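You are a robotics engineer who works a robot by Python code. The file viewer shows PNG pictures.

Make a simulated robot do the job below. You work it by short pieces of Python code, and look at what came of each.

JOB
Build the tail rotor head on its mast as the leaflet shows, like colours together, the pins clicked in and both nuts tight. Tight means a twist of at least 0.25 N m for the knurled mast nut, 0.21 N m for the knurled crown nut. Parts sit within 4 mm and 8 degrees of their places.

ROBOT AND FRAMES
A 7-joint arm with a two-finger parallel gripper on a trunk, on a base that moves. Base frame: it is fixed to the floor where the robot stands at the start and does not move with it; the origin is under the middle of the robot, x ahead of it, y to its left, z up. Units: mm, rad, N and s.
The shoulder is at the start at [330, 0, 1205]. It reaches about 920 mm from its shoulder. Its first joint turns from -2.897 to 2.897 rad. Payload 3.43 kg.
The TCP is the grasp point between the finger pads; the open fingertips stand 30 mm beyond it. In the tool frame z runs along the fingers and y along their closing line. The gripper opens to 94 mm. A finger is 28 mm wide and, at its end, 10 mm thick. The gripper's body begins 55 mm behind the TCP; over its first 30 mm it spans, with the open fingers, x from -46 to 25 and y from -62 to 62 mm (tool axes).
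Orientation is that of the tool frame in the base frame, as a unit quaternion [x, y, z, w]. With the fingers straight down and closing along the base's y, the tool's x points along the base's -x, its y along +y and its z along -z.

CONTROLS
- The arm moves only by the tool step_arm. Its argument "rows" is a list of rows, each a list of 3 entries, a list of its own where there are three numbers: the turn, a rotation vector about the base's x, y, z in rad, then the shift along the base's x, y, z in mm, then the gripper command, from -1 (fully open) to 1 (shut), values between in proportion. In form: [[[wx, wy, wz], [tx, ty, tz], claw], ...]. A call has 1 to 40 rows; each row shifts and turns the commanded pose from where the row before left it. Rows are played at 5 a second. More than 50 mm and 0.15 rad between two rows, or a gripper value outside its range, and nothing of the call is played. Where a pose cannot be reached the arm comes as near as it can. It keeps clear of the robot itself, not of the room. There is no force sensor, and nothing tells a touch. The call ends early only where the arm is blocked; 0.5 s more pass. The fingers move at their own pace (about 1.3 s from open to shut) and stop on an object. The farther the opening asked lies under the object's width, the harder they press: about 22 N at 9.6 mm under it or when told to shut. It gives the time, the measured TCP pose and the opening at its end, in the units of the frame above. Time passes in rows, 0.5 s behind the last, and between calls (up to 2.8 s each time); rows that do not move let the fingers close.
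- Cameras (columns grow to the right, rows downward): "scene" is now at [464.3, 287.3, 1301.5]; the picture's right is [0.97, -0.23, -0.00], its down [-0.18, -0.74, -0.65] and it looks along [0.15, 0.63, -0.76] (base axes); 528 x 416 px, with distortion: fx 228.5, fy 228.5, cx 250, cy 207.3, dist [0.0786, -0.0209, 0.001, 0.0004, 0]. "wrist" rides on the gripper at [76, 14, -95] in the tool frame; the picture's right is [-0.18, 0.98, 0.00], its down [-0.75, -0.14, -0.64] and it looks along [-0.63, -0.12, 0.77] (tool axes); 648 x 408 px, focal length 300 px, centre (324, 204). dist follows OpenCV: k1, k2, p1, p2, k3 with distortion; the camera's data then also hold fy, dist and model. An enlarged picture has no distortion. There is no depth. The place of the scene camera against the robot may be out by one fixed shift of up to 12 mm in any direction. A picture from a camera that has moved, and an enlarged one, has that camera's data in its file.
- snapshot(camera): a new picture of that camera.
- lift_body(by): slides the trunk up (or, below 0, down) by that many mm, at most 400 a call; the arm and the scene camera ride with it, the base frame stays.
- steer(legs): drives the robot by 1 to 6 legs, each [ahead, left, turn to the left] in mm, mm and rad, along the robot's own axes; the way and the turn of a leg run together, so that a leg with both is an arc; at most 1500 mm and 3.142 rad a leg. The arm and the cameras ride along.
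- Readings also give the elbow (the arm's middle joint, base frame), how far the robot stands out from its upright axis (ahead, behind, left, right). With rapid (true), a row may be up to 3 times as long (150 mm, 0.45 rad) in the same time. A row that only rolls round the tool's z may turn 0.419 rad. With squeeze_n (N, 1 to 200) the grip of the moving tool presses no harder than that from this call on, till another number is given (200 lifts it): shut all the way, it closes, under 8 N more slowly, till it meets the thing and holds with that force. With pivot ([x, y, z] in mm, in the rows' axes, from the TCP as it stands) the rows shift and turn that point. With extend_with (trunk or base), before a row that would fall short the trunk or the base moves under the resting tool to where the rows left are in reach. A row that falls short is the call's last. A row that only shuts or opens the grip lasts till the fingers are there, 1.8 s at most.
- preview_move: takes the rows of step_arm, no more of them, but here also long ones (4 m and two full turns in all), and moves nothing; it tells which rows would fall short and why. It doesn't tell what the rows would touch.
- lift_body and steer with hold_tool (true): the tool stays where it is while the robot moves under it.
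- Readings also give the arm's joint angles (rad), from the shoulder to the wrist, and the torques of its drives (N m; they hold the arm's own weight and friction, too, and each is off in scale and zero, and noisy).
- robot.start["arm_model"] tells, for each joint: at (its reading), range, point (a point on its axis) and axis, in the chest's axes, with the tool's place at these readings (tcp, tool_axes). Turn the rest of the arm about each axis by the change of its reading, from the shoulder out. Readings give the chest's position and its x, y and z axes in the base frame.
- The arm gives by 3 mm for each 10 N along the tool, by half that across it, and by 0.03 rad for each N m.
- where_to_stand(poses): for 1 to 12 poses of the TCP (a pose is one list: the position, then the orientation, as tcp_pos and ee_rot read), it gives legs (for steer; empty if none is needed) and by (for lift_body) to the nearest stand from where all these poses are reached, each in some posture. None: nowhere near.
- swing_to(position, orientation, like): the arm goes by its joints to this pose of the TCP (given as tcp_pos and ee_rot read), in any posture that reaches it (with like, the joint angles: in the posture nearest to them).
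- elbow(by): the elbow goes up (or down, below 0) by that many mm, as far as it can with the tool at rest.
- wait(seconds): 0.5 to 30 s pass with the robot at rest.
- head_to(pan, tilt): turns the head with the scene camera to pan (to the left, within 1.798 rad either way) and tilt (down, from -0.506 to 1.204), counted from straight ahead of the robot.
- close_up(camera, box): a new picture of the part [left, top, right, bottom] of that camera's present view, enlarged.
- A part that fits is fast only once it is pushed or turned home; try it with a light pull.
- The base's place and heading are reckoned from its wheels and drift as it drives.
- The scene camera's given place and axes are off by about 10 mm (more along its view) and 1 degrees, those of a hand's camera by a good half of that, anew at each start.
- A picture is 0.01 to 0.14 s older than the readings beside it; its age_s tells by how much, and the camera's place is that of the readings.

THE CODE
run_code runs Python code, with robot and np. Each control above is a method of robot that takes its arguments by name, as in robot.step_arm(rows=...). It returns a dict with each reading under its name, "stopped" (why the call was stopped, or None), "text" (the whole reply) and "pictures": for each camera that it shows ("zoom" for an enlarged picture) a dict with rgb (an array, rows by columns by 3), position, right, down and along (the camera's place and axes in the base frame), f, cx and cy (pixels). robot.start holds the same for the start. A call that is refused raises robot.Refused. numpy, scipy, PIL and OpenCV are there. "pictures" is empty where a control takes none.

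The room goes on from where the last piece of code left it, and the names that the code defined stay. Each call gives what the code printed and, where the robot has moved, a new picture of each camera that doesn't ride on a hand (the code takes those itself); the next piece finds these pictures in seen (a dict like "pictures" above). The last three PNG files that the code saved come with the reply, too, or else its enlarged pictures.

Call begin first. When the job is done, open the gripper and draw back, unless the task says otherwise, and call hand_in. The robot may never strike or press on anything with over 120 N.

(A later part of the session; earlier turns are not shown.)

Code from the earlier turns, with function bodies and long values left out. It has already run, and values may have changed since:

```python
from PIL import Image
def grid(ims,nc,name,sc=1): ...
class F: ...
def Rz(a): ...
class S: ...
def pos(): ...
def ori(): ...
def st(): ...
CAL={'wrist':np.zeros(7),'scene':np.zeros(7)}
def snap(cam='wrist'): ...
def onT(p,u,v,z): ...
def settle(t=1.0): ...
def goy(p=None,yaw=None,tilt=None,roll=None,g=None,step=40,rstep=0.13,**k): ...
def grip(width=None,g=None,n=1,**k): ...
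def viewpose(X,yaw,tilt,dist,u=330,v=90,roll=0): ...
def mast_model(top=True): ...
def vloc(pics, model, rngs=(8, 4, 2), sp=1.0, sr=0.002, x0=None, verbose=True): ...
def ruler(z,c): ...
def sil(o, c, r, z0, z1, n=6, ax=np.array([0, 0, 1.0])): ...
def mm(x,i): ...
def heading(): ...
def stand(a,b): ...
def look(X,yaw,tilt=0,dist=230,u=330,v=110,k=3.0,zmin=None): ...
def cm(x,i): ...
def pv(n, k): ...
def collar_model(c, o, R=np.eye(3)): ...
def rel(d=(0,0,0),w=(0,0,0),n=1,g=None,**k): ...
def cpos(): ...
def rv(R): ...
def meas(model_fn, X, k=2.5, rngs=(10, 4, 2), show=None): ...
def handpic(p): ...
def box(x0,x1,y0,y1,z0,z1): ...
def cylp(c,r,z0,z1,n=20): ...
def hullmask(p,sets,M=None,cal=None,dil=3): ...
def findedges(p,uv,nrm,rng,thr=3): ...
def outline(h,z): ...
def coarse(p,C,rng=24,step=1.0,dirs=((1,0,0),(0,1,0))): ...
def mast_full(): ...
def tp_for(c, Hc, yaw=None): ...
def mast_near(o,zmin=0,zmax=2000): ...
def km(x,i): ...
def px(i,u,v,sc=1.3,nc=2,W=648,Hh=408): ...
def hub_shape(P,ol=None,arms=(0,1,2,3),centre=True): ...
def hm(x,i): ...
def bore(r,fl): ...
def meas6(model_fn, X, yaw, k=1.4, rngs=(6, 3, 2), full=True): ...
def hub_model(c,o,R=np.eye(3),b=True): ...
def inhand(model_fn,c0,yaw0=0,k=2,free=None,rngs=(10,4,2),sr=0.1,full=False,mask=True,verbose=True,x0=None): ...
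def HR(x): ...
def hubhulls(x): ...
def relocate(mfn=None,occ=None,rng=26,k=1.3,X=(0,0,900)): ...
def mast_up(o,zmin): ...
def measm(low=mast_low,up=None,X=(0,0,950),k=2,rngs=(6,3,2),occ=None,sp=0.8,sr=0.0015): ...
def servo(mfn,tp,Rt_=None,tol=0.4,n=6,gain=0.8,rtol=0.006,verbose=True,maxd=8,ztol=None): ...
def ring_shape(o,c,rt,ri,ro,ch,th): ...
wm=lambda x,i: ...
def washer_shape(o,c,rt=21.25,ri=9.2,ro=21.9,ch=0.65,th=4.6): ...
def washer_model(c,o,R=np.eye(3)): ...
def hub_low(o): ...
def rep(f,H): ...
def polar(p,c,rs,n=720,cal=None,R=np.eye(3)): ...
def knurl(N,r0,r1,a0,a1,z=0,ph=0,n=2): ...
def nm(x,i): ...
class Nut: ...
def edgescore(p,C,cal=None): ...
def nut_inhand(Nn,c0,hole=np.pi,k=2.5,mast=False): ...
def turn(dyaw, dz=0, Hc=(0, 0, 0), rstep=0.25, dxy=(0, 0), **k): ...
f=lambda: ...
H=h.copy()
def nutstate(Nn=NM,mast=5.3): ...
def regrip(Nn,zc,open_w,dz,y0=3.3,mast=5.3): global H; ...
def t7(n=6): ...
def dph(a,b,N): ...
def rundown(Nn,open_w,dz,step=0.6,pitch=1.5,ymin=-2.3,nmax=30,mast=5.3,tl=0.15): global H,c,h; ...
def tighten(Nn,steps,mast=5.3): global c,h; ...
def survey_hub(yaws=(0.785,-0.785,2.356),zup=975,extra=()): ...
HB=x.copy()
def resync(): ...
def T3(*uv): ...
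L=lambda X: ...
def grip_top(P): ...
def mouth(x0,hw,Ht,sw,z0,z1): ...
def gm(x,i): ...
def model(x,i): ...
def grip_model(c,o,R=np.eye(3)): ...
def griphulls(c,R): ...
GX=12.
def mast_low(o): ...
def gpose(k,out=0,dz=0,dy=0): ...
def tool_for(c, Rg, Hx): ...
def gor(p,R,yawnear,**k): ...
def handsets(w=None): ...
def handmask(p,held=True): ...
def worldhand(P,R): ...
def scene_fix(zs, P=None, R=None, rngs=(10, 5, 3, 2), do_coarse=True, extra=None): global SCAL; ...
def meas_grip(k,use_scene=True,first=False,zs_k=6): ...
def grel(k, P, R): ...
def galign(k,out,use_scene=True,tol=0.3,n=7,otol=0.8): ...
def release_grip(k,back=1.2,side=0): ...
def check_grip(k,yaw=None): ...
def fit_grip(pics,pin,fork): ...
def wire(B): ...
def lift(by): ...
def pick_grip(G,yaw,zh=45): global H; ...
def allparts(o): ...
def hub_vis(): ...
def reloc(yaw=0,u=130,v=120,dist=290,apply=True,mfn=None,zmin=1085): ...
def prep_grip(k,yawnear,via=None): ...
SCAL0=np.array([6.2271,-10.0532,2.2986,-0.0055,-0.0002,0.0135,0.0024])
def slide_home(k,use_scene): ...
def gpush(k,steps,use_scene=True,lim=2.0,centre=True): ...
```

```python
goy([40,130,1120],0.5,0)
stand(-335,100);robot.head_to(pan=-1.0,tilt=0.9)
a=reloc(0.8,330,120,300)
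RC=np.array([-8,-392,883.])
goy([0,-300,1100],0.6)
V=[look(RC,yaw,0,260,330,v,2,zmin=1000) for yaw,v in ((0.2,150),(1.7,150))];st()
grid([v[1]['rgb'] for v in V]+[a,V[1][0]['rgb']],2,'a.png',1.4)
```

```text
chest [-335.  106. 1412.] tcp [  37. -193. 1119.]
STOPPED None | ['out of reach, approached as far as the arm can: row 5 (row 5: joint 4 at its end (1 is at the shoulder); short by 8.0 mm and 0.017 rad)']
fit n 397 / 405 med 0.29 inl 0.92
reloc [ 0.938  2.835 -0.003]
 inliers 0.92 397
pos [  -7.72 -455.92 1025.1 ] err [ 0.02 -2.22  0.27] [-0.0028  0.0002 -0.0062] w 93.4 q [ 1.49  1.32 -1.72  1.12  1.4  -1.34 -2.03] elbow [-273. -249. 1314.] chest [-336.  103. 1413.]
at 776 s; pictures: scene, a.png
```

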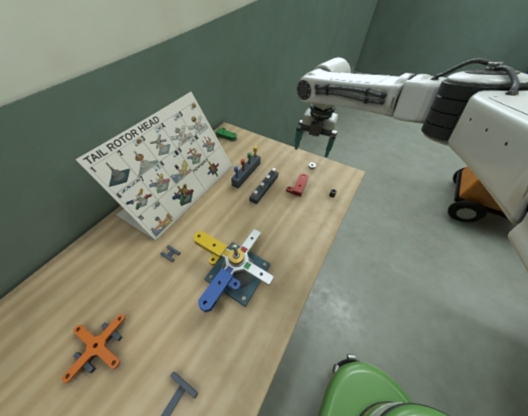

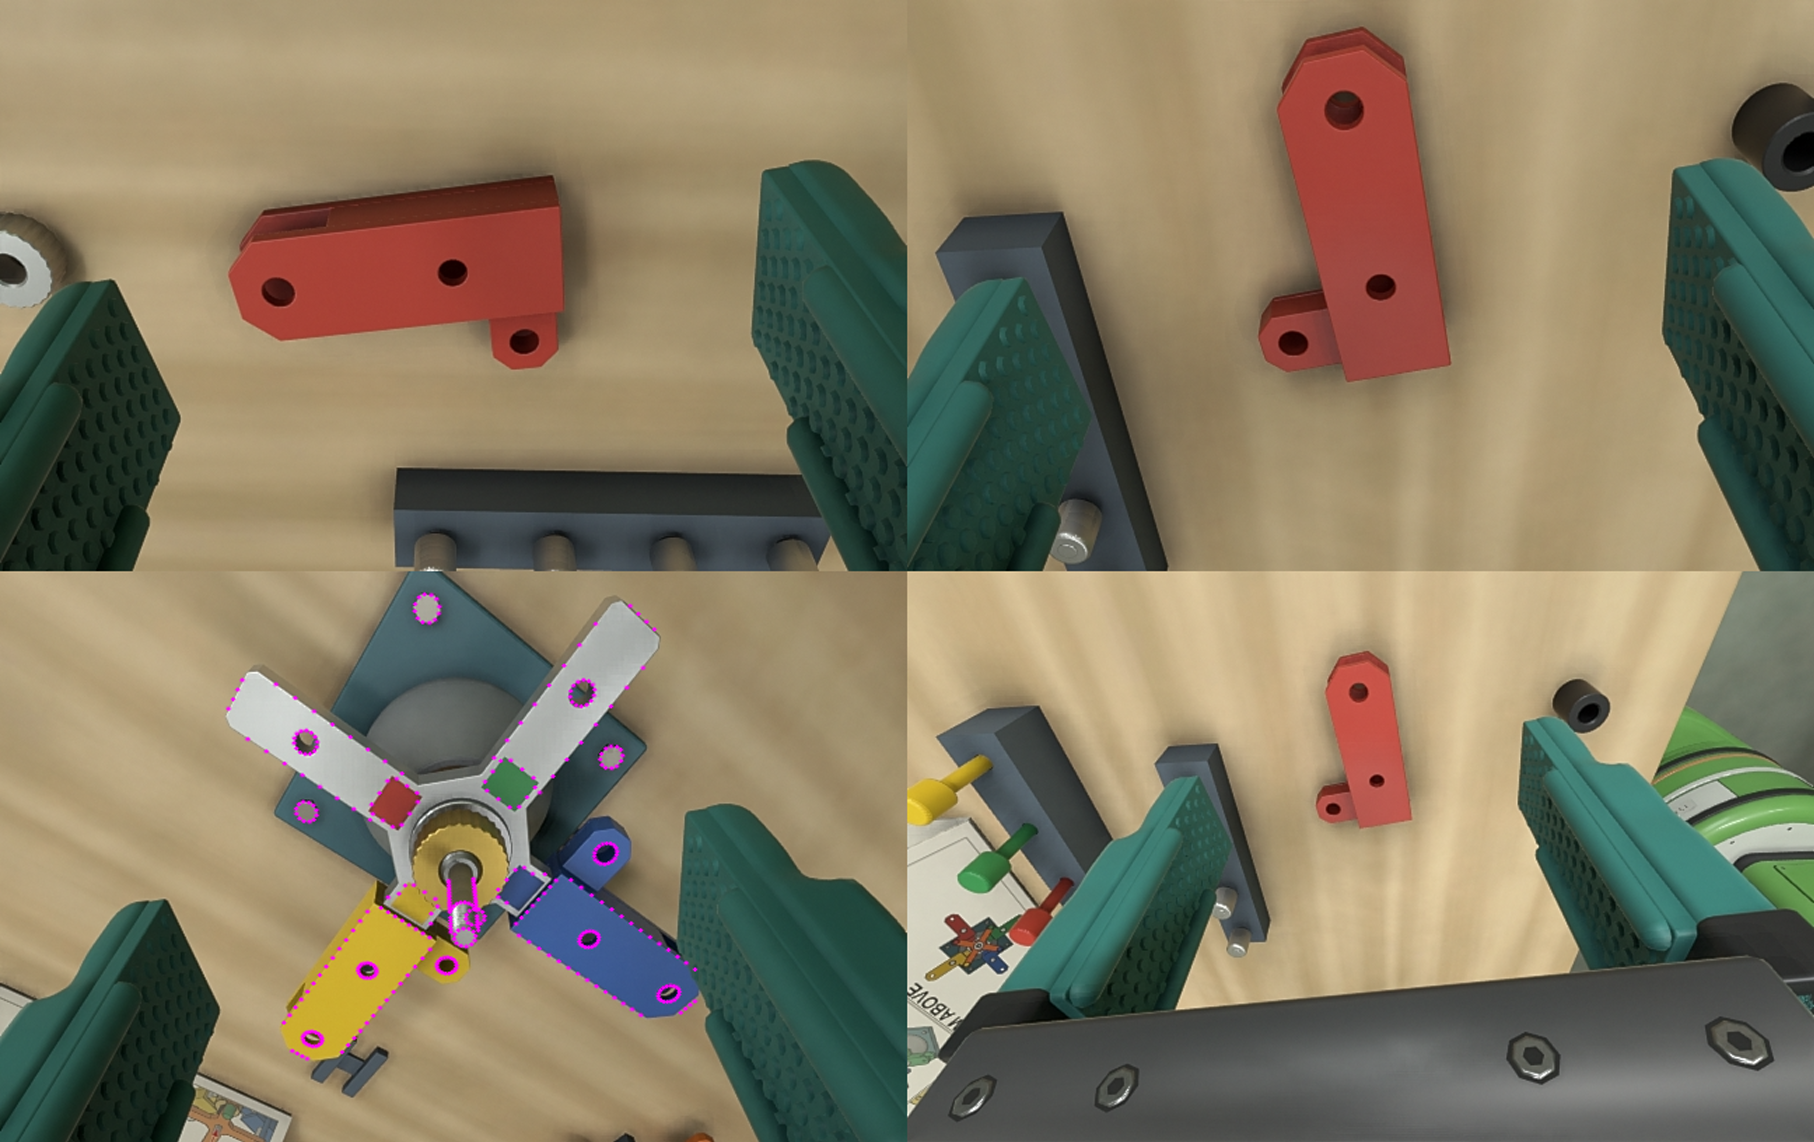

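```python
pics=[v[1] for v in V]
RG=fit_grip(pics,T3((452,272),(1381,286))[0],T3((278,291),(1344,109))[0])
resync();pick_grip(RG,RG[3]+np.pi);st()
goy(cpos()+[0,0,120],step=30)
prep_grip(3,np.pi/2)
```

```text
fit n 188 / 188 med 0.14 inl 1.0
[ -13.005 -392.187  882.722   -1.431]
 servo [-0.38  0.35  0.48] [ 1.2  1.1 -3.9] read [-0.5  0.9 -0.3] cmd [-0.  0.  0.] n 180 in 0.99
 servo [ 0.57 -1.31 -3.35] [ 0.7  3.  -4.2] read [ 1.5 -0.7 -4.3] cmd [-0.  0. -3.] n 166 in 0.99
 servo [-0.74  0.56 -0.87] [ 0.8  1.3 -4.6] read [-0.8  1.2 -1.8] cmd [-0.5  1.1 -0.3] n 174 in 1.0
 servo [ 0.27  0.15 -0.09] [-0.1  4.1 -4.5] read [-0.2  1.5 -0.9] cmd [0.1 0.6 0.4] n 171 in 0.99
fit n 109 / 188 med 0.13 inl 1.0
[ 12.389  -0.114 -11.082   0.001   0.002   3.137] 34.6
fit n 109 / 188 med 0.14 inl 0.99
[ 12.362  -0.109 -11.044  -0.      0.002   3.136] 34.6
pos [ -10.51 -403.96  910.1 ] err [0.96 0.71 1.26] [-0.003  -0.0027  0.0033] w 34.6 q [ 1.48  1.15 -1.82  1.11  1.28 -1.17 -1.98] elbow [-272. -230. 1251.] chest [-336.  103. 1412.]
pos [  -3.93 -159.67  963.8 ] err [-1.59 -0.53 -0.74] [ 0.0009 -0.0007  0.0014] w 34.6 q [ 1.66  1.12 -1.99  2.01  0.98 -1.42 -1.07] elbow [-335. -228. 1238.] chest [-336.  103. 1413.]
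both (array([73.12857468, -2.01227083, -0.45433143]), array([ 0.00070957,  0.00083726, -0.0014365 ])) [  8.0748 -10.4616   3.4611  -0.006   -0.0016   0.0129   0.0012] (189, np.float64(0.97))
wrist only (array([73.78896706, -2.65285095, -0.00277665]), array([ 0.00088915,  0.00073597, -0.00144096]))
reading (array([72.12507719, -2.46660131, -1.41399951]), array([ 0.00087622,  0.00068909, -0.00145517]))
at 791 s; pictures: scene, a.png
```

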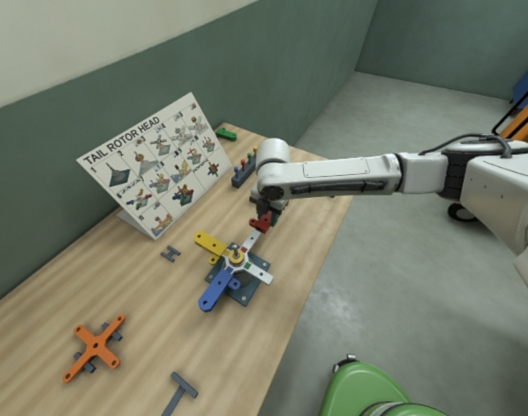

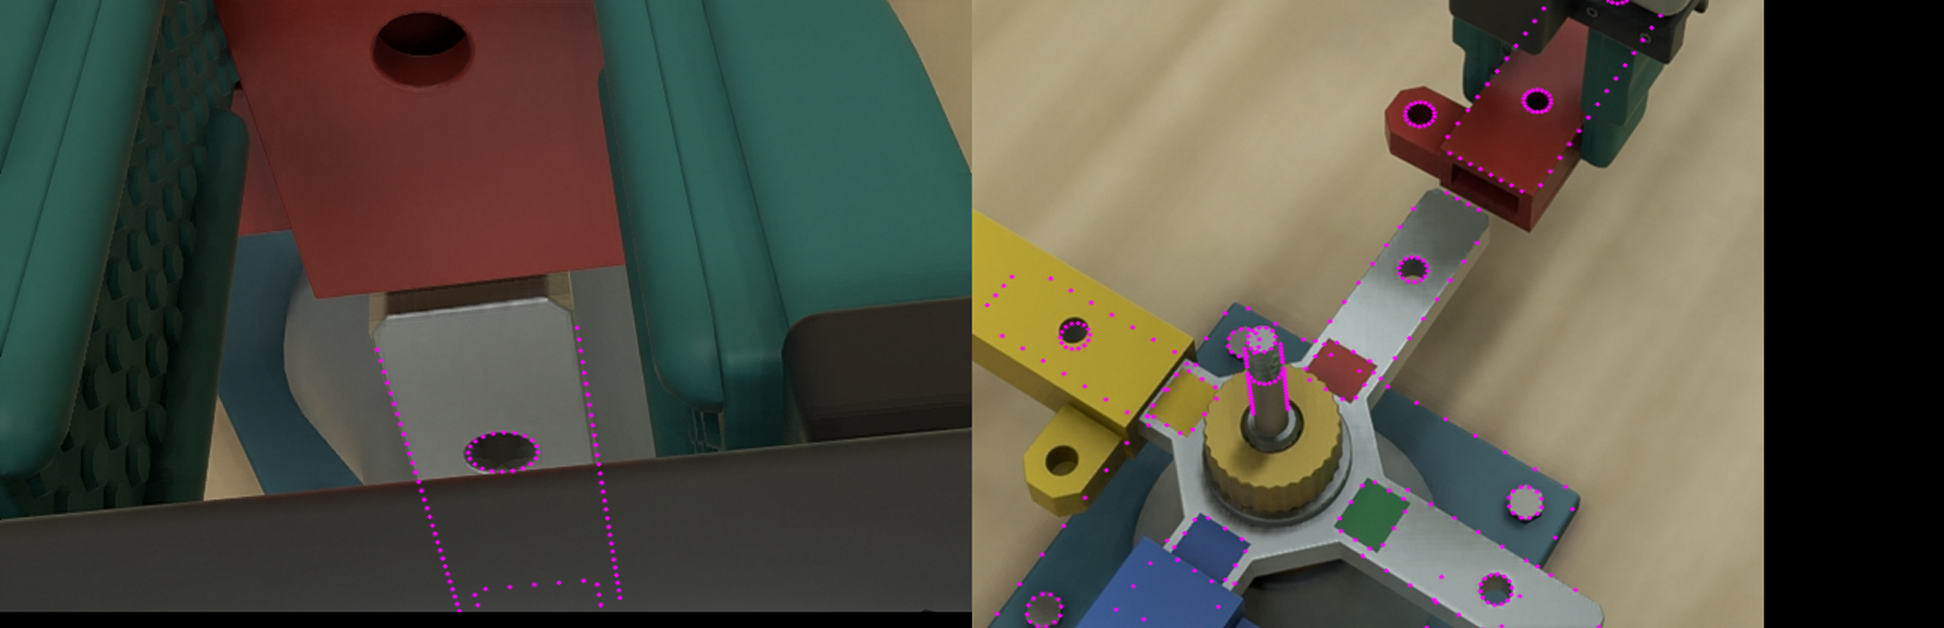

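```python
rel(Rz(HB[5]-np.pi/2)@[-5,2,0]);settle(0.5)
print(galign(3,65.5,False,tol=0.35));print('both',grel(3,*meas_grip(3,True)))
ok,d=gpush(3,[2,2,2,3],False)
if ok: d=slide_home(3,False)
grid(meas_grip.ims,1,'a.png',1.5)
```

```text
align [70.91 -0.3   2.71] [-1.3 -1.1  1.2]
  align [66.54  0.15  0.44] [-0.2 -0.1  0.7]
  align [65.72  0.56  1.11] [ 1.7 -1.7 -0.1]
  align [66.54 -0.23 -0.78] [ 0.6 -2.4  0.9]
  align [65.91  0.44  1.01] [ 1.2  2.1 -0.2]
  align [64.08  0.69 -2.61] [ 1.1 -2.6  0.4]
  align [66.26  0.35  1.52] [ 1.1 -0.7  0.9]
False
both (array([62.77662861,  0.63246843, -1.00881825]), array([ 0.0007251 , -0.00093507,  0.00166267]))
  push exp 64.2 [62.03  0.24 -0.62] [-0.2 -1.2  0.5] read 61.4 [ 0.4 16.   7.4  2.2 -0.7  0.1 -0.1]
  push exp 62.2 [59.91  0.14  0.35] [-0.9  1.5  0.5] read 58.0 [-0.6 17.9  7.8  2.7 -1.2  0.1 -0. ]
  push exp 60.2 [58.44  0.13  0.55] [1.3 0.7 0.1] read 55.2 [ 0.2 16.3  7.6  2.4 -1.2  0.1  0.1]
  push exp 57.2 [56.2   0.06  0.55] [ 1.5  1.9 -0.2] read 53.7 [ 0.7 15.8  7.4  2.4 -1.1  0.2  0.1]
  push exp 49.2 [48.78  0.12  0.66] [0.  0.8 0.4] read 46.1 [-0.9 15.9  7.1  2.6 -1.   0.3  0.1]
  push exp 39.2 [39.62 -0.    0.78] [3.1 2.1 0.6] read 36.0 [-1.  14.3  6.4  2.2 -0.9  0.1  0.1]
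  push exp 27.2 [24.26  0.17 -1.62] [3.1 1.6 1.4] read 24.8 [-0.9 14.2  5.8  2.4 -0.4  0.2  0.1]
  push exp 15.2 [13.33 -0.03 -1.45] [ 1.4 -2.7 -0.2] read 14.7 [-1.  13.3  5.9  2.3 -0.5  0.3  0. ]
  push exp 4.2 [ 2.41 -0.09 -1.34] [ 0.7 -4.4 -1.7] read 1.9 [-1.4 12.4  4.3  2.8 -0.1  0.3  0.1]
  push exp 2.0 [ 2.33 -0.09 -1.34] [ 0.7 -4.5 -1.6] read 1.8 [-1.2 12.8  4.4  2.1  0.   0.6  0. ]
  push exp -0.0 [-1.01  0.26 -1.51] [ 1.3 -4.1 -0.7] read -1.9 [-0.5 13.2  5.8  2.9 -0.2  0.8 -0.1]
  push exp -1.0 [-1.05  0.29 -1.54] [ 1.5 -4.3 -0.8] read -1.8 [-1.9 11.6  5.1  2.7 -0.1  0.9  0. ]
  push exp -2.0 [-1.03  0.29 -1.52] [ 1.9 -4.4 -0.8] read -1.8 [-1.7 10.8  4.2  3.9  0.2  1.   0.1]
fit n 108 / 188 med 0.17 inl 0.98
[ 12.39   -0.082 -11.1     0.008   0.003   3.138]
at 808 s; pictures: scene, a.png
```

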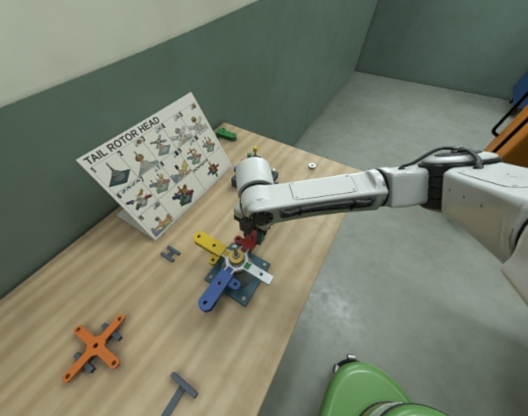

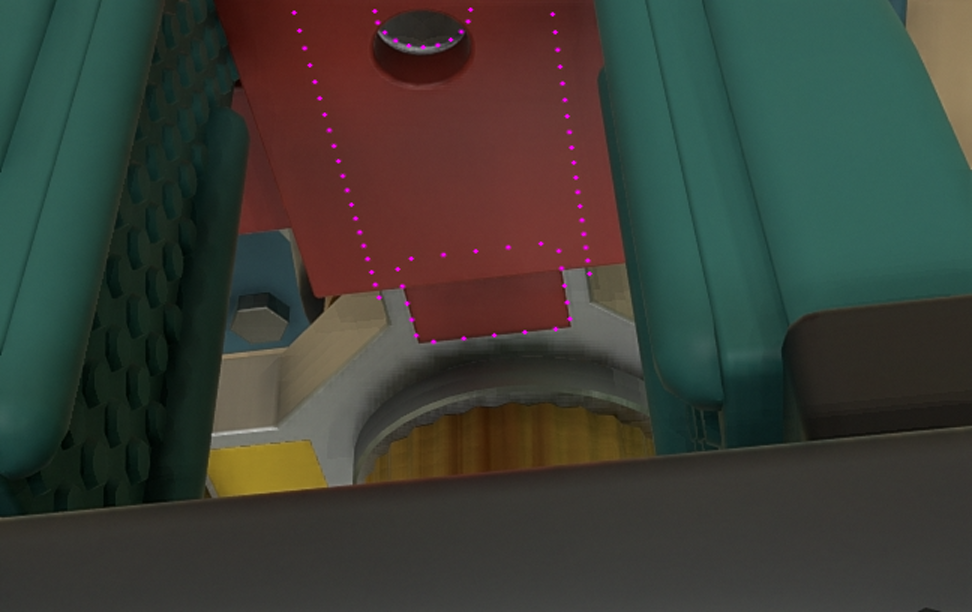

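```python
th=HB[5]-np.pi/2
for d in ([1.3,0,1.5],[0.3,0,1.5],[0,0,1]):
    rel(Rz(th)@d);print(grel(3,*meas_grip(3,False))[0].round(2),S.tau.round(1))
    if S.tau[1]>15.8: break
release_grip(3,0,0)
grid(check_grip(3,1.0),2,'a.png',1.4);st()
```

```text
[-1.09  0.28 -1.57] [-0.4 13.4  5.4  3.8  0.1  0.5 -0. ]
[-1.06  0.04 -1.43] [-2.4 13.7  7.5  4.3 -0.2  0.8  0.1]
[-0.92 -0.32 -0.6 ] [-0.3 14.2  7.1  4.5 -0.4  0.4 -0. ]
grip 3 [-0.32 -0.32 -0.99] [0.0043 0.0092 0.0005] horn [ 31.52 -54.74 943.62]
pos [   3.49  -63.88 1066.9 ] err [-1.45 -0.37 -0.01] [-0.0017 -0.0017 -0.0019] w 93.5 q [ 1.32  1.37 -1.95  2.28  1.17 -1.73  0.03] elbow [-217. -237. 1324.] chest [-336.  103. 1413.]
at 816 s; pictures: scene, a.png
```

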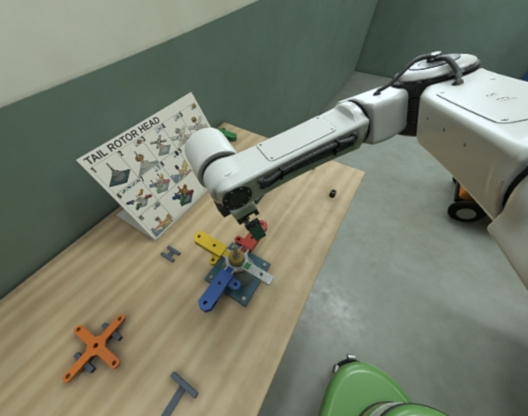

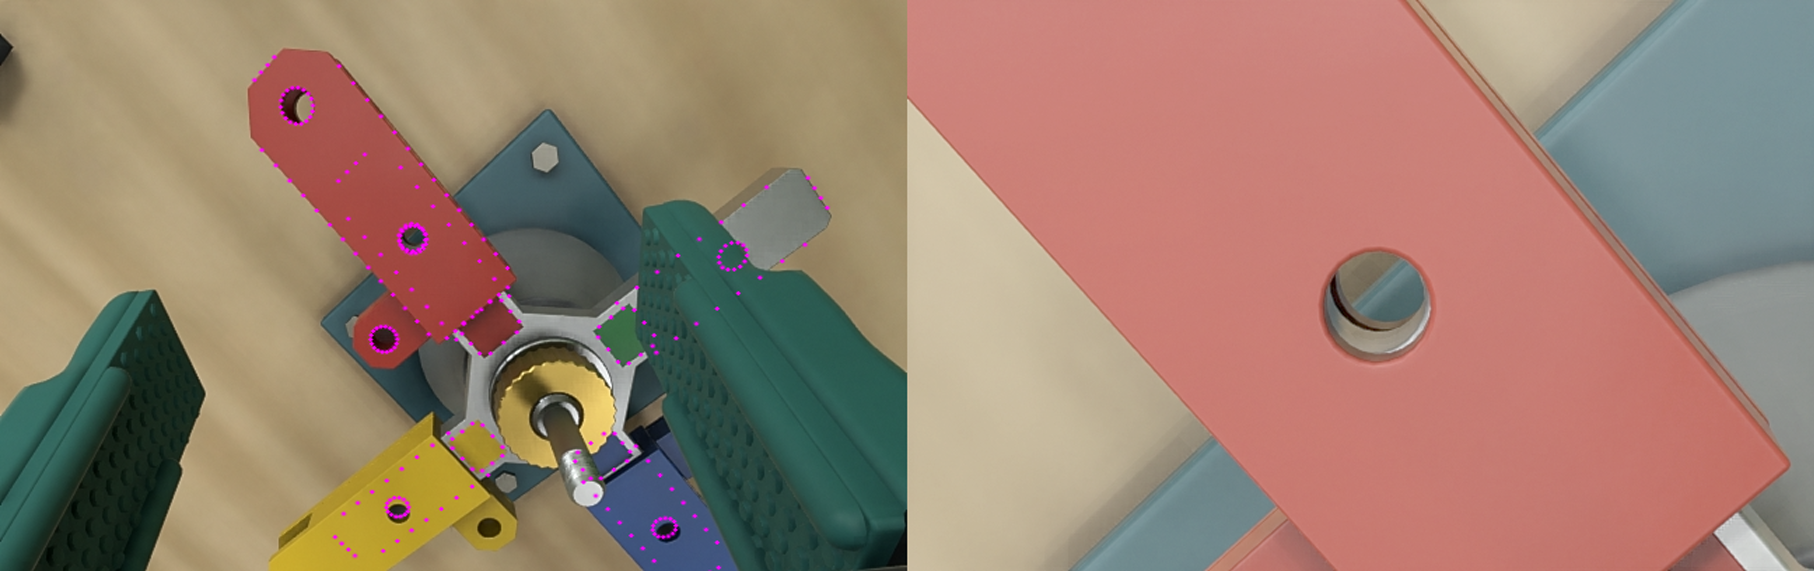

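```python
goy([60,-130,1120],0.2,0)
stand(-215,-330);robot.head_to(pan=-0.6,tilt=0.8)
lift(-120)
GC_=np.array([425,-505,883.])
V=[look(GC_,yaw,0,260,330,v,2,zmin=1000) for yaw,v in ((-0.6,150),(0.7,150))];st()
grid([v[1]['rgb'] for v in V]+[V[0][0]['rgb'],V[1][0]['rgb']],2,'a.png',1.4)
```

```text
chest [-221. -326. 1411.] tcp [ 173. -560. 1119.]
pos [ 174.92 -559.88 1120.2 ] err [ 0.47 -1.08  0.58] [ 0.0024 -0.     -0.0008] w 93.5 q [ 1.44  1.47 -1.41  2.15  1.58 -1.76  0.5 ] elbow [-140. -688. 1261.] chest [-221. -325. 1294.]
pos [ 372.35 -538.36 1025.4 ] err [-0.87  0.19  0.57] [ 0.0034  0.0028 -0.0016] w 93.5 q [ 0.9   1.45 -1.59  1.37  1.47 -1.53 -0.24] elbow [  33. -594. 1251.] chest [-221. -325. 1294.]
at 833 s; pictures: scene, a.png
```

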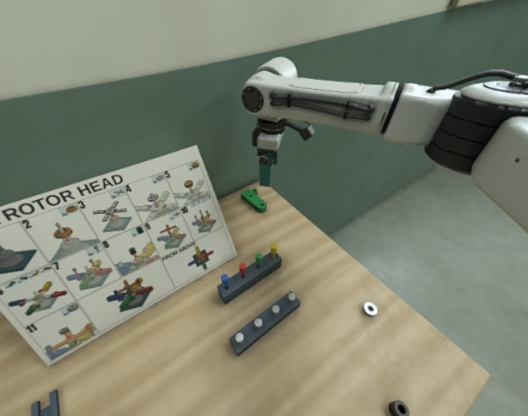

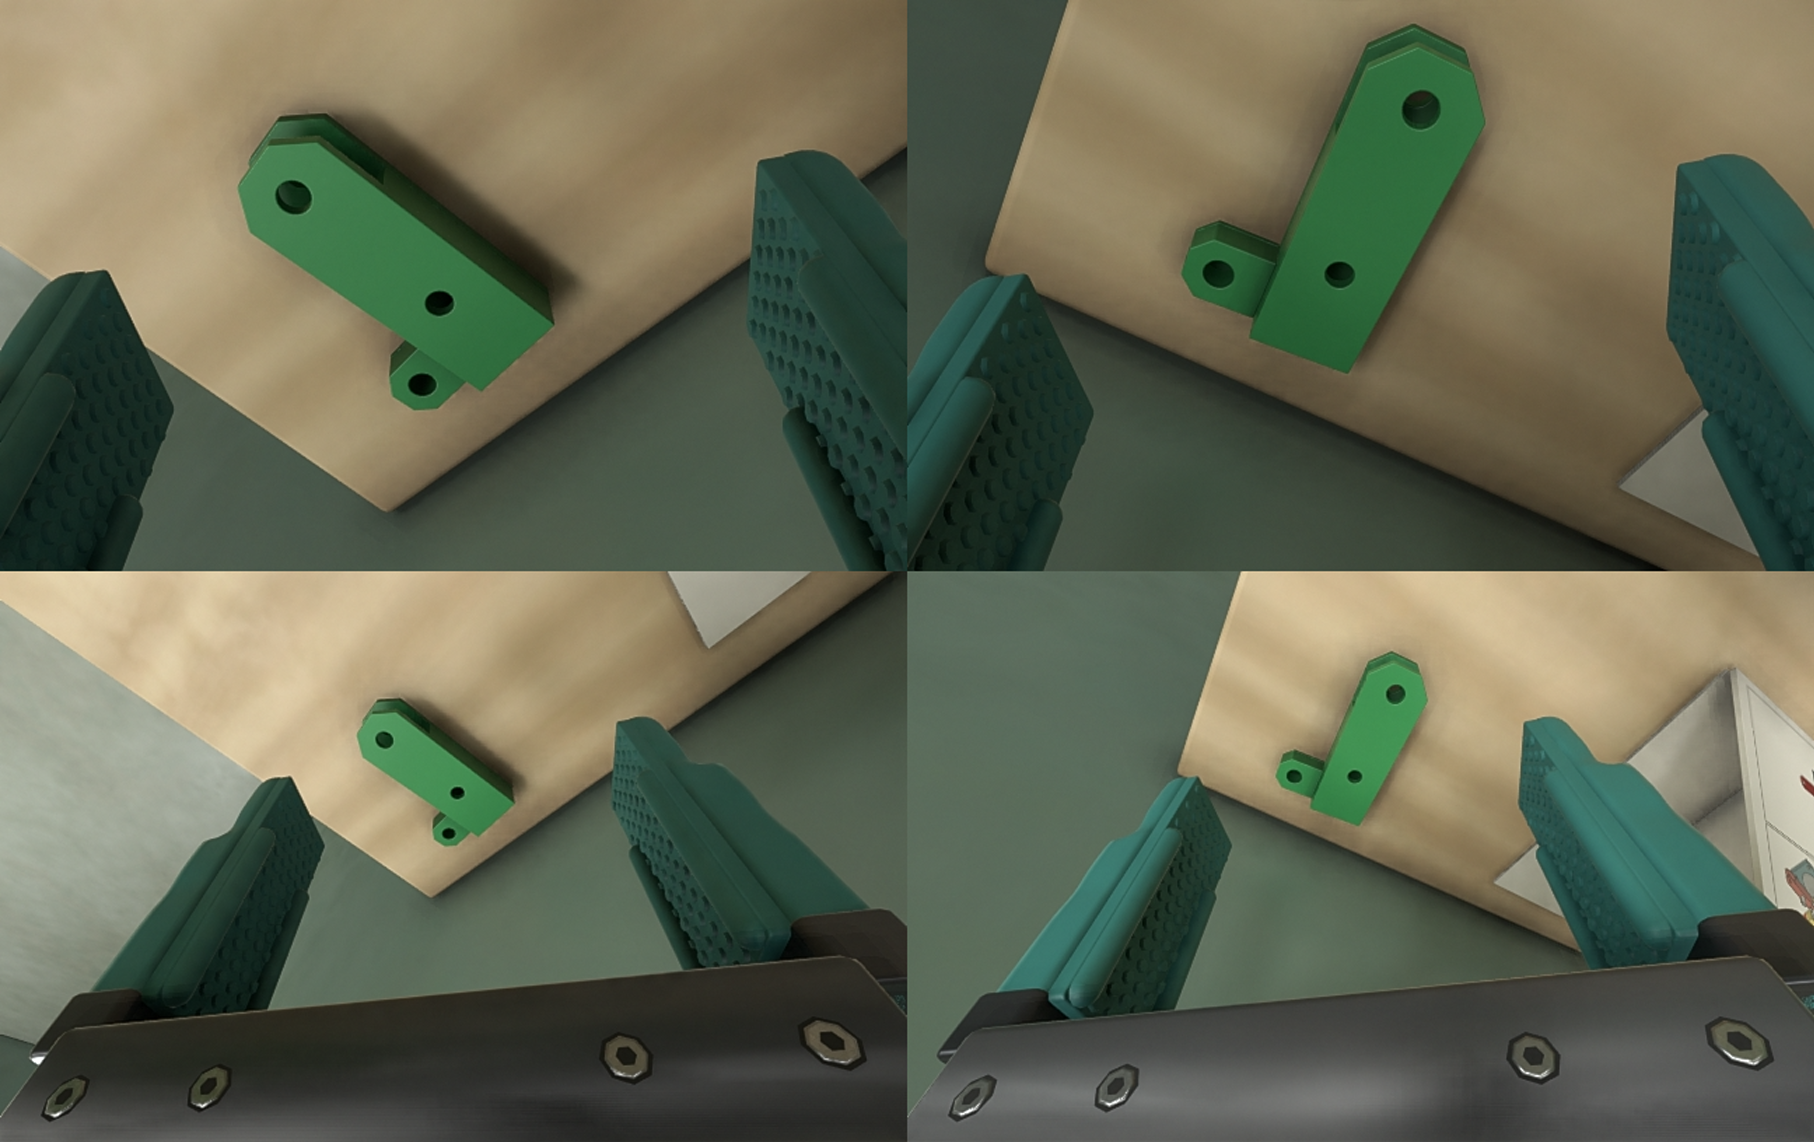

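```python
pics=[v[1] for v in V]
GG=fit_grip(pics,T3((439,303),(1340,273))[0],T3((293,197),(1420,108))[0])
print('tcp',GG[:3]+Rz(GG[3])@[GX,0,11.5],'corner',onT(pics[0],*px(0,388,512,1.4),860.5).round(),'wall-floor',onT(V[0][0],*px(2,250,855,1.4),0).round(),onT(V[0][0],*px(2,0,1040,1.4),0).round(),onT(V[0][0],*px(2,100,960,1.4),0).round())
s=snap('scene');print('wall-floor scene',onT(s,340,232,0).round(),onT(s,440,165,0).round())
```

```text
fit n 188 / 188 med 0.13 inl 0.97
[ 425.694 -512.721  882.134   -3.052]
tcp [ 413.74211272 -513.79054397  893.63429503] corner [ 493. -609.  860.] wall-floor [  487. -1579.     0.] [  159. -3821.     0.] [  315. -2612.     0.]
wall-floor scene [  470. -1370.     0.] [  468. -2786.     0.]
at 833 s; pictures: none, as the robot has not moved
```

```python
goy([370,-515,1000],GG[3]+np.pi);resync()
pick_grip(GG,GG[3]+np.pi);st()
goy([385,-515,1000],step=25);goy([200,-520,1110]);lift(120)
```

```text
servo [ 0.34 -1.35  0.27] [-1.6  0.9 -4.4] read [-1.  -0.4 -1.2] cmd [-0.  0.  0.] n 176 in 1.0
 servo [ 0.57 -0.52 -0.35] [-1.9 -0.8 -4.3] read [-0.2  1.  -1.4] cmd [-0.   1.1  0. ] n 174 in 0.99
 servo [ 1.16 -0.67 -4.19] [-1.4 -0.3 -3.7] read [ 0.6 -0.7 -4.4] cmd [-0.   1.1 -3. ] n 164 in 1.0
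 servo [-0.98 -0.21 -0.96] [-0.7 -0.3 -3.9] read [-2.4  1.8 -2.4] cmd [-0.9  1.6  0.4] n 164 in 1.0
 servo [0.12 0.53 0.03] [-1.8  1.2 -4.2] read [-0.1  1.3  0.1] cmd [-0.1  1.6  1.1] n 166 in 1.0
fit n 110 / 188 med 0.13 inl 0.99
[ 11.789  -0.183 -11.891   0.002   0.001   3.136] 34.6
fit n 108 / 188 med 0.22 inl 0.95
[ 11.654  -0.17  -11.732   0.009   0.002   3.136] 34.6
pos [ 414.09 -514.33  909.3 ] err [0.2  1.08 1.79] [ 0.004  -0.0003  0.0035] w 34.6 q [ 0.68  1.29 -1.62  0.98  1.37 -1.37  0.23] elbow [  79. -521. 1184.] chest [-221. -327. 1291.]
pos [ 199.9  -519.25 1113.9 ] err [0.98 0.5  0.52] [ 0.0027 -0.0005 -0.0003] w 34.6 q [ 1.35  1.37 -1.71  2.1   1.33 -1.55  0.66] elbow [-107. -674. 1333.] chest [-222. -326. 1410.]
at 851 s; pictures: scene, a.png
```

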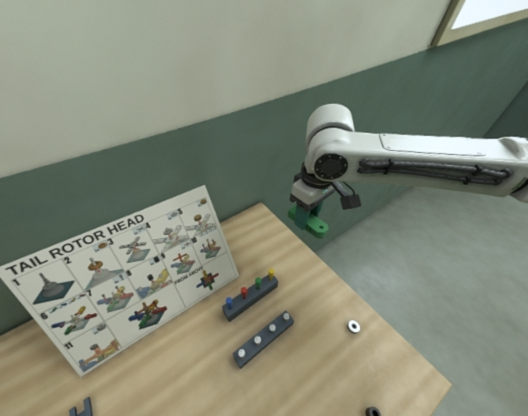

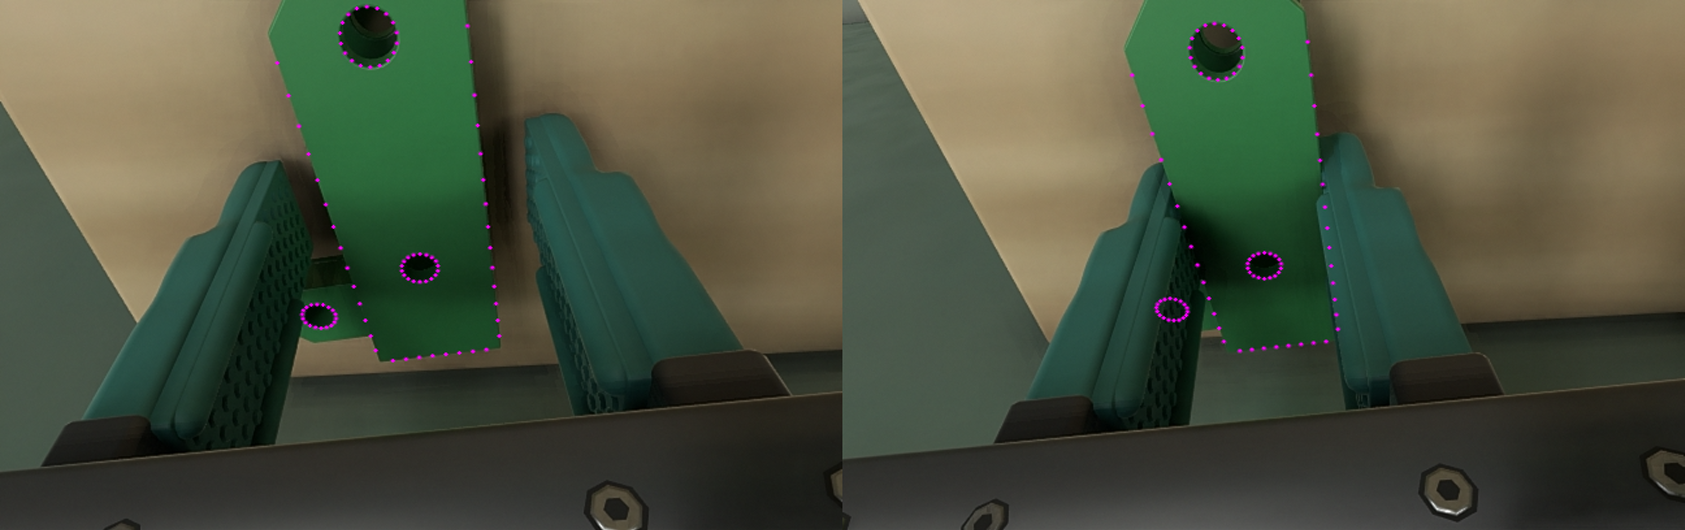

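```python
goy([150,-540,1120],0.0)
stand(-335,-330);stand(-335,390);robot.head_to(pan=-1.2,tilt=0.9)
a=reloc(0)
H=inhand(grip_model,H[:3],H[5],k=1.2,full=True);print(H.round(3));S.held=griphulls(H[:3],HR(H))
goy([-150,120,1090],0)
prep_grip(2,0.0)
Image.fromarray(a).save('b.png')
```

```text
chest [-330. -331. 1410.] tcp [  41. -547. 1120.]
chest [-332.  374. 1411.] tcp [  37.  152. 1120.]
fit n 367 / 461 med 0.36 inl 0.88
reloc [ -2.384 -14.189  -0.013]
 inliers 0.88 367
fit n 109 / 188 med 0.14 inl 0.94
[ 11.741  -0.115 -11.571   0.003   0.008   3.136]
pos [-158.87    2.18  964.9 ] err [ 0.29 -0.1  -0.1 ] [0.0005 0.0001 0.0034] w 34.6 q [ 2.08  1.28 -2.1   2.05  1.05 -1.26  0.13] elbow [-476.   66. 1285.] chest [-334.  383. 1409.]
both (array([74.54432327, -2.9537908 ,  0.28783084]), array([-0.00065673,  0.00064181,  0.0026509 ])) [ 8.1818 -5.5059  3.7472 -0.0016 -0.0031  0.0109 -0.    ] (165, np.float64(0.97))
wrist only (array([74.72767038, -2.95514417,  0.41471219]), array([-0.00079297,  0.00038339,  0.00313817]))
reading (array([72.82162412, -0.94074446, -1.00602862]), array([-0.00050553,  0.00050128,  0.00134935]))
at 869 s; pictures: scene, a.png, b.png
```

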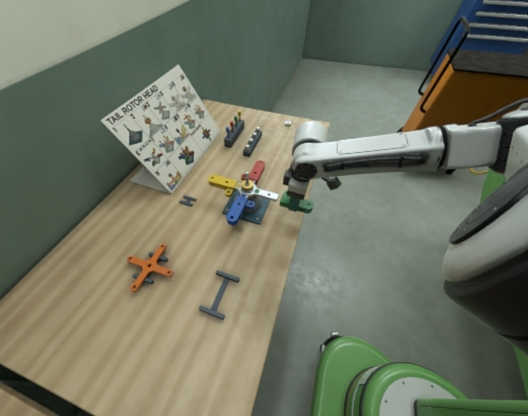

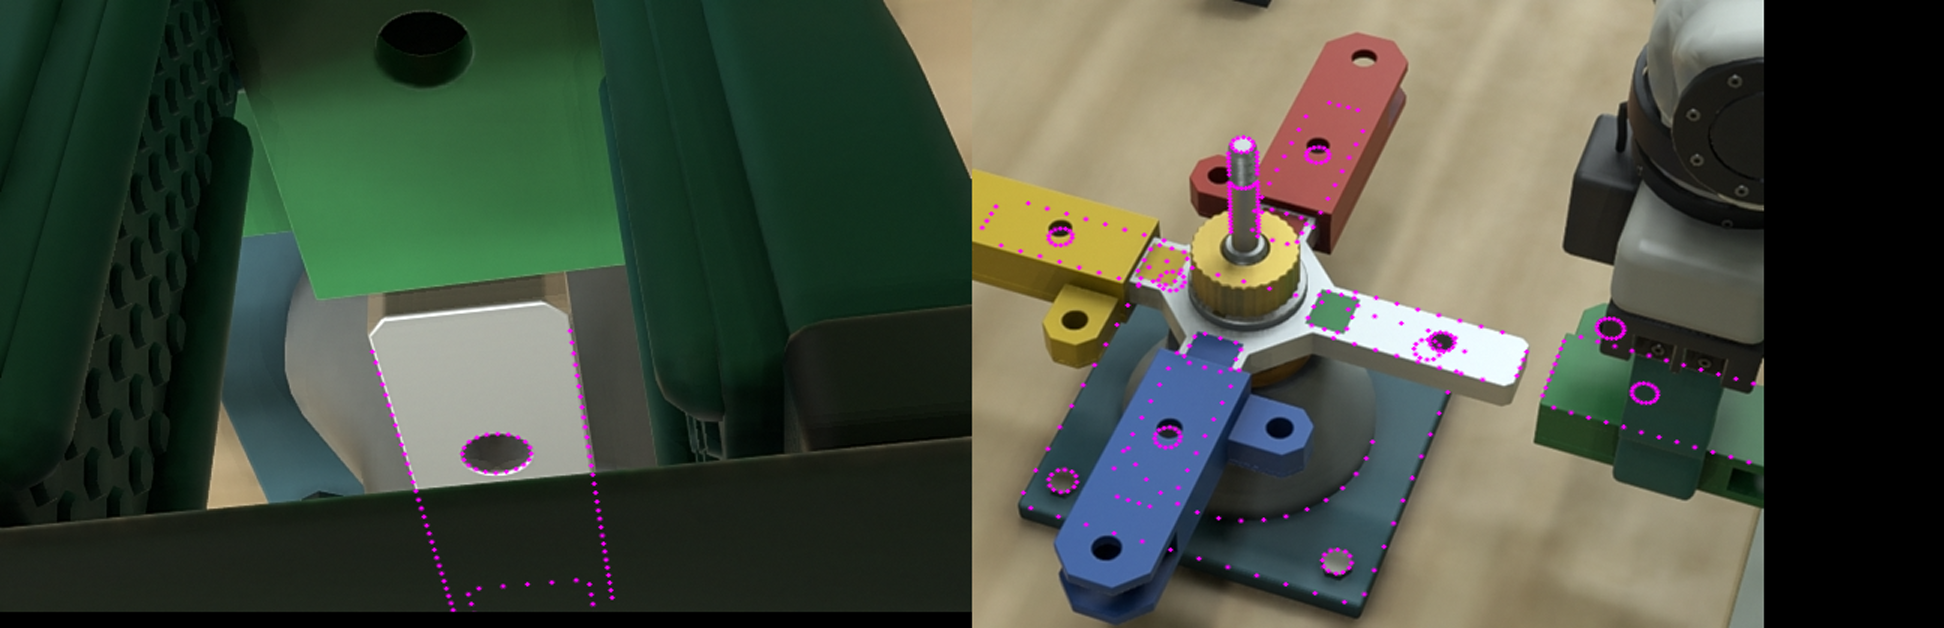

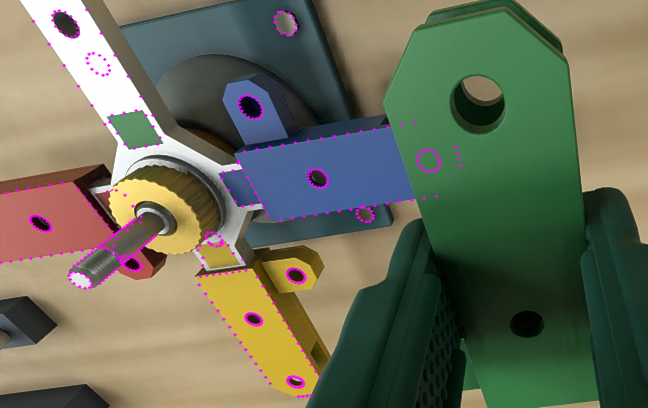

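```python
rel(Rz(HB[5]+np.pi)@[-6,2.6,0]);settle(0.5)
print(galign(2,65.5,True,tol=0.35))
ok,d=gpush(2,[2,2,2,3],True)
if ok: d=slide_home(2,True)
grid(meas_grip.ims,2,'a.png',1.5)
```

```text
align [66.62 -0.11 -0.58] [ 0.4 -0.5  4. ]
  align [66.6   0.01  0.06] [-0.  -0.2  3.9]
  align [65.25 -0.25  0.2 ] [ 0.2 -0.9  3. ]
True
  push exp 63.3 [63.45  0.89  0.82] [1.  0.2 3. ] read 61.0 [ 0.1 18.7  8.5  1.4 -1.1 -0.1 -0. ]
  push exp 61.3 [61.26  4.71 -4.9 ] [ 0.  -2.2 -0.4] read 59.8 [-0.4 18.5  8.7  1.6 -1.2  0.1  0. ]
  push exp 59.3 [59.12 -0.44 -0.45] [ 0.2 -2.7  2.3] read 58.0 [-0.1 19.   9.1  1.7 -1.2  0.1  0. ]
  push exp 56.3 [56.01  0.09 -0.44] [-0.6 -0.4  4.2] read 53.2 [ 0.9 18.9  9.1  2.  -1.3  0.2 -0.1]
  push exp 49.0 [49.55  0.12 -0.42] [-0.  -2.1  2.6] read 48.7 [-0.2 19.   8.8  1.4 -1.1  0.1  0.1]
  push exp 39.0 [39.07  0.35 -0.5 ] [ 0.5 -0.9  3. ] read 36.0 [ 0.  18.8  9.   1.2 -1.2  0.1  0. ]
  push exp 27.0 [27.8  -0.29 -0.36] [-3.  -2.8  4.1] read 25.3 [-0.4 19.8 10.1  2.  -1.6  0.4  0. ]
  push exp 15.0 [15.41 -0.1  -0.24] [-2.2 -4.2  1.8] read 13.6 [ 0.3 20.1  9.9  2.1 -1.4  0.3  0. ]
  push exp 4.0 [ 3.6   2.89 -2.93] [-0.8 -1.9  1. ] read 1.5 [-0.  20.  10.3  1.5 -1.6  0.4 -0. ]
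  push exp 2.0 [ 3.17  0.17 -0.26] [-0.8 -3.3  2.9] read 1.2 [-0.7 20.2 10.2  1.7 -1.4  0.2 -0. ]
  push exp 0.0 [-0.77  0.17 -0.29] [-2.5 -2.3  4.5] read -3.4 [-0.1 20.4 10.2  2.2 -1.6  0.6  0. ]
  push exp -1.0 [-0.74  0.18 -0.27] [-2.3 -2.7  4.1] read -3.3 [-2.3 20.  10.8  1.8 -1.6  0.8  0.1]
  push exp -2.0 [-0.75  0.23 -0.27] [-1.9 -2.4  3.1] read -3.3 [-1.3 20.1 10.4  2.3 -1.6  0.8 -0. ]
  blocked
fit n 94 / 188 med 0.18 inl 0.93
[ 11.706  -0.148 -11.612   0.011   0.015   3.135]
at 882 s; pictures: scene, a.png
```

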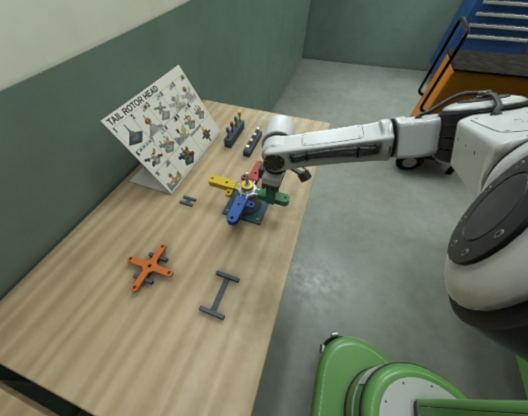

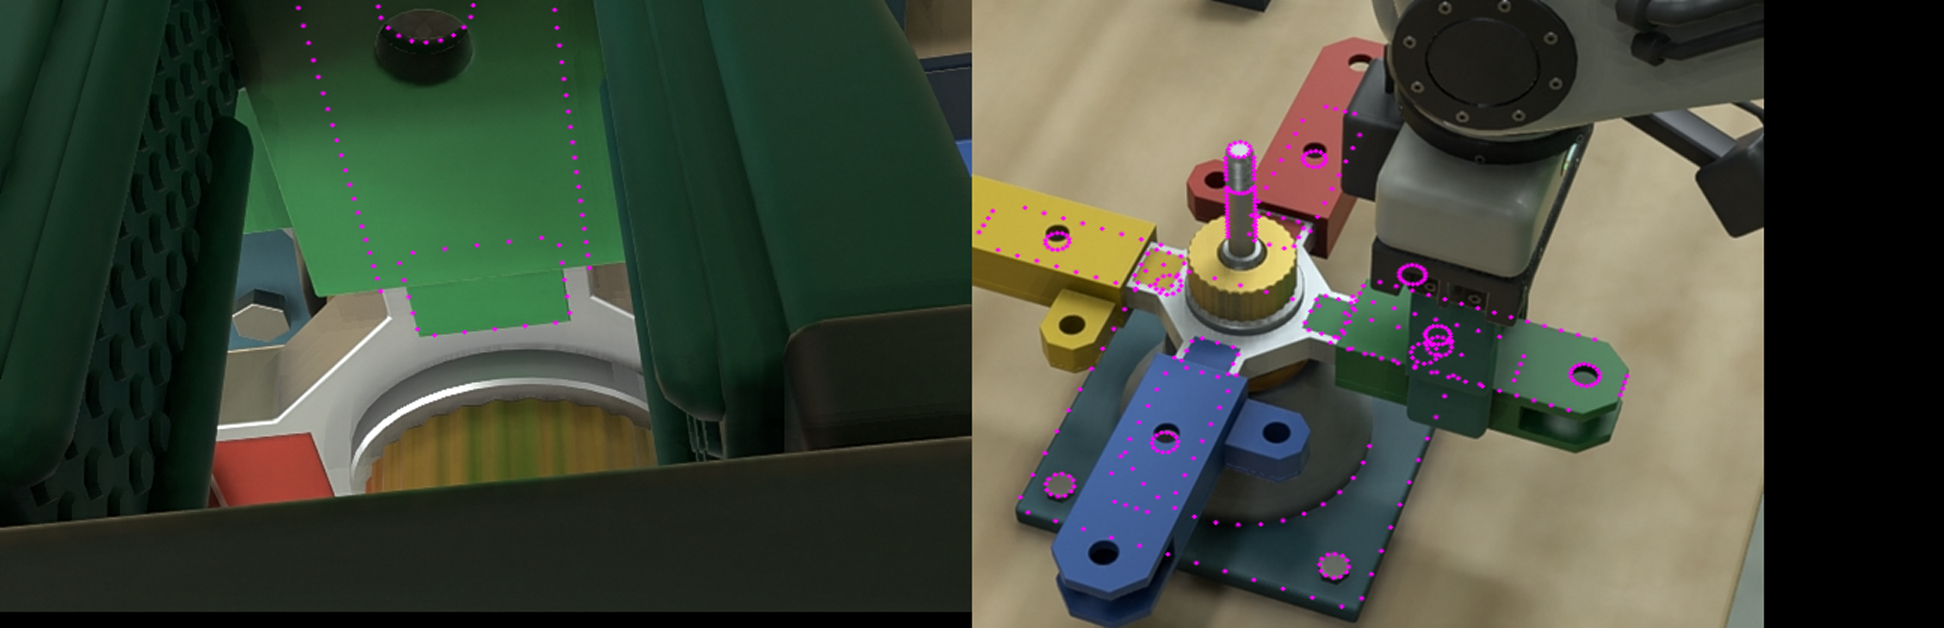

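```python
release_grip(2,1.3,0)
ims=check_grip(2,-0.6)
goy([20,130,1120],0.3,0)
stand(-335,170);robot.head_to(pan=-0.9,tilt=0.9)
a=reloc(0.8,130,120,300)
goy([90,-250,1100],0.5)
PC=np.array([98,-320,895.])
V=[look(PC,yaw,0,250,330,v,1.8,zmin=1010) for yaw,v in ((0.1,130),(1.5,150))];st()
grid(ims+[v[1]['rgb'] for v in V],2,'a.png',1.4)
```

```text
grip 2 [-0.98  0.68 -1.51] [ 0.0176 -0.003   0.0002] horn [-54.7  -32.56 942.8 ]
chest [-336.  172. 1407.] tcp [  19.  -80. 1121.]
STOPPED None | ['out of reach, approached as far as the arm can: row 4 (row 4: joint 4, 6 at its end (1 is at the shoulder); short by 32.0 mm and 0.07 rad)']
fit n 471 / 518 med 0.33 inl 0.85
reloc [-0.061  0.658 -0.005]
 inliers 0.85 471
pos [  87.02 -376.48 1027.7 ] err [-0.13 -0.81 -0.46] [ 0.0028 -0.0004  0.0008] w 93.9 q [ 1.11  1.31 -1.58  0.61  1.43 -1.35 -2.  ] elbow [-147. -135. 1311.] chest [-337.  169. 1409.]
at 907 s; pictures: scene, a.png
```

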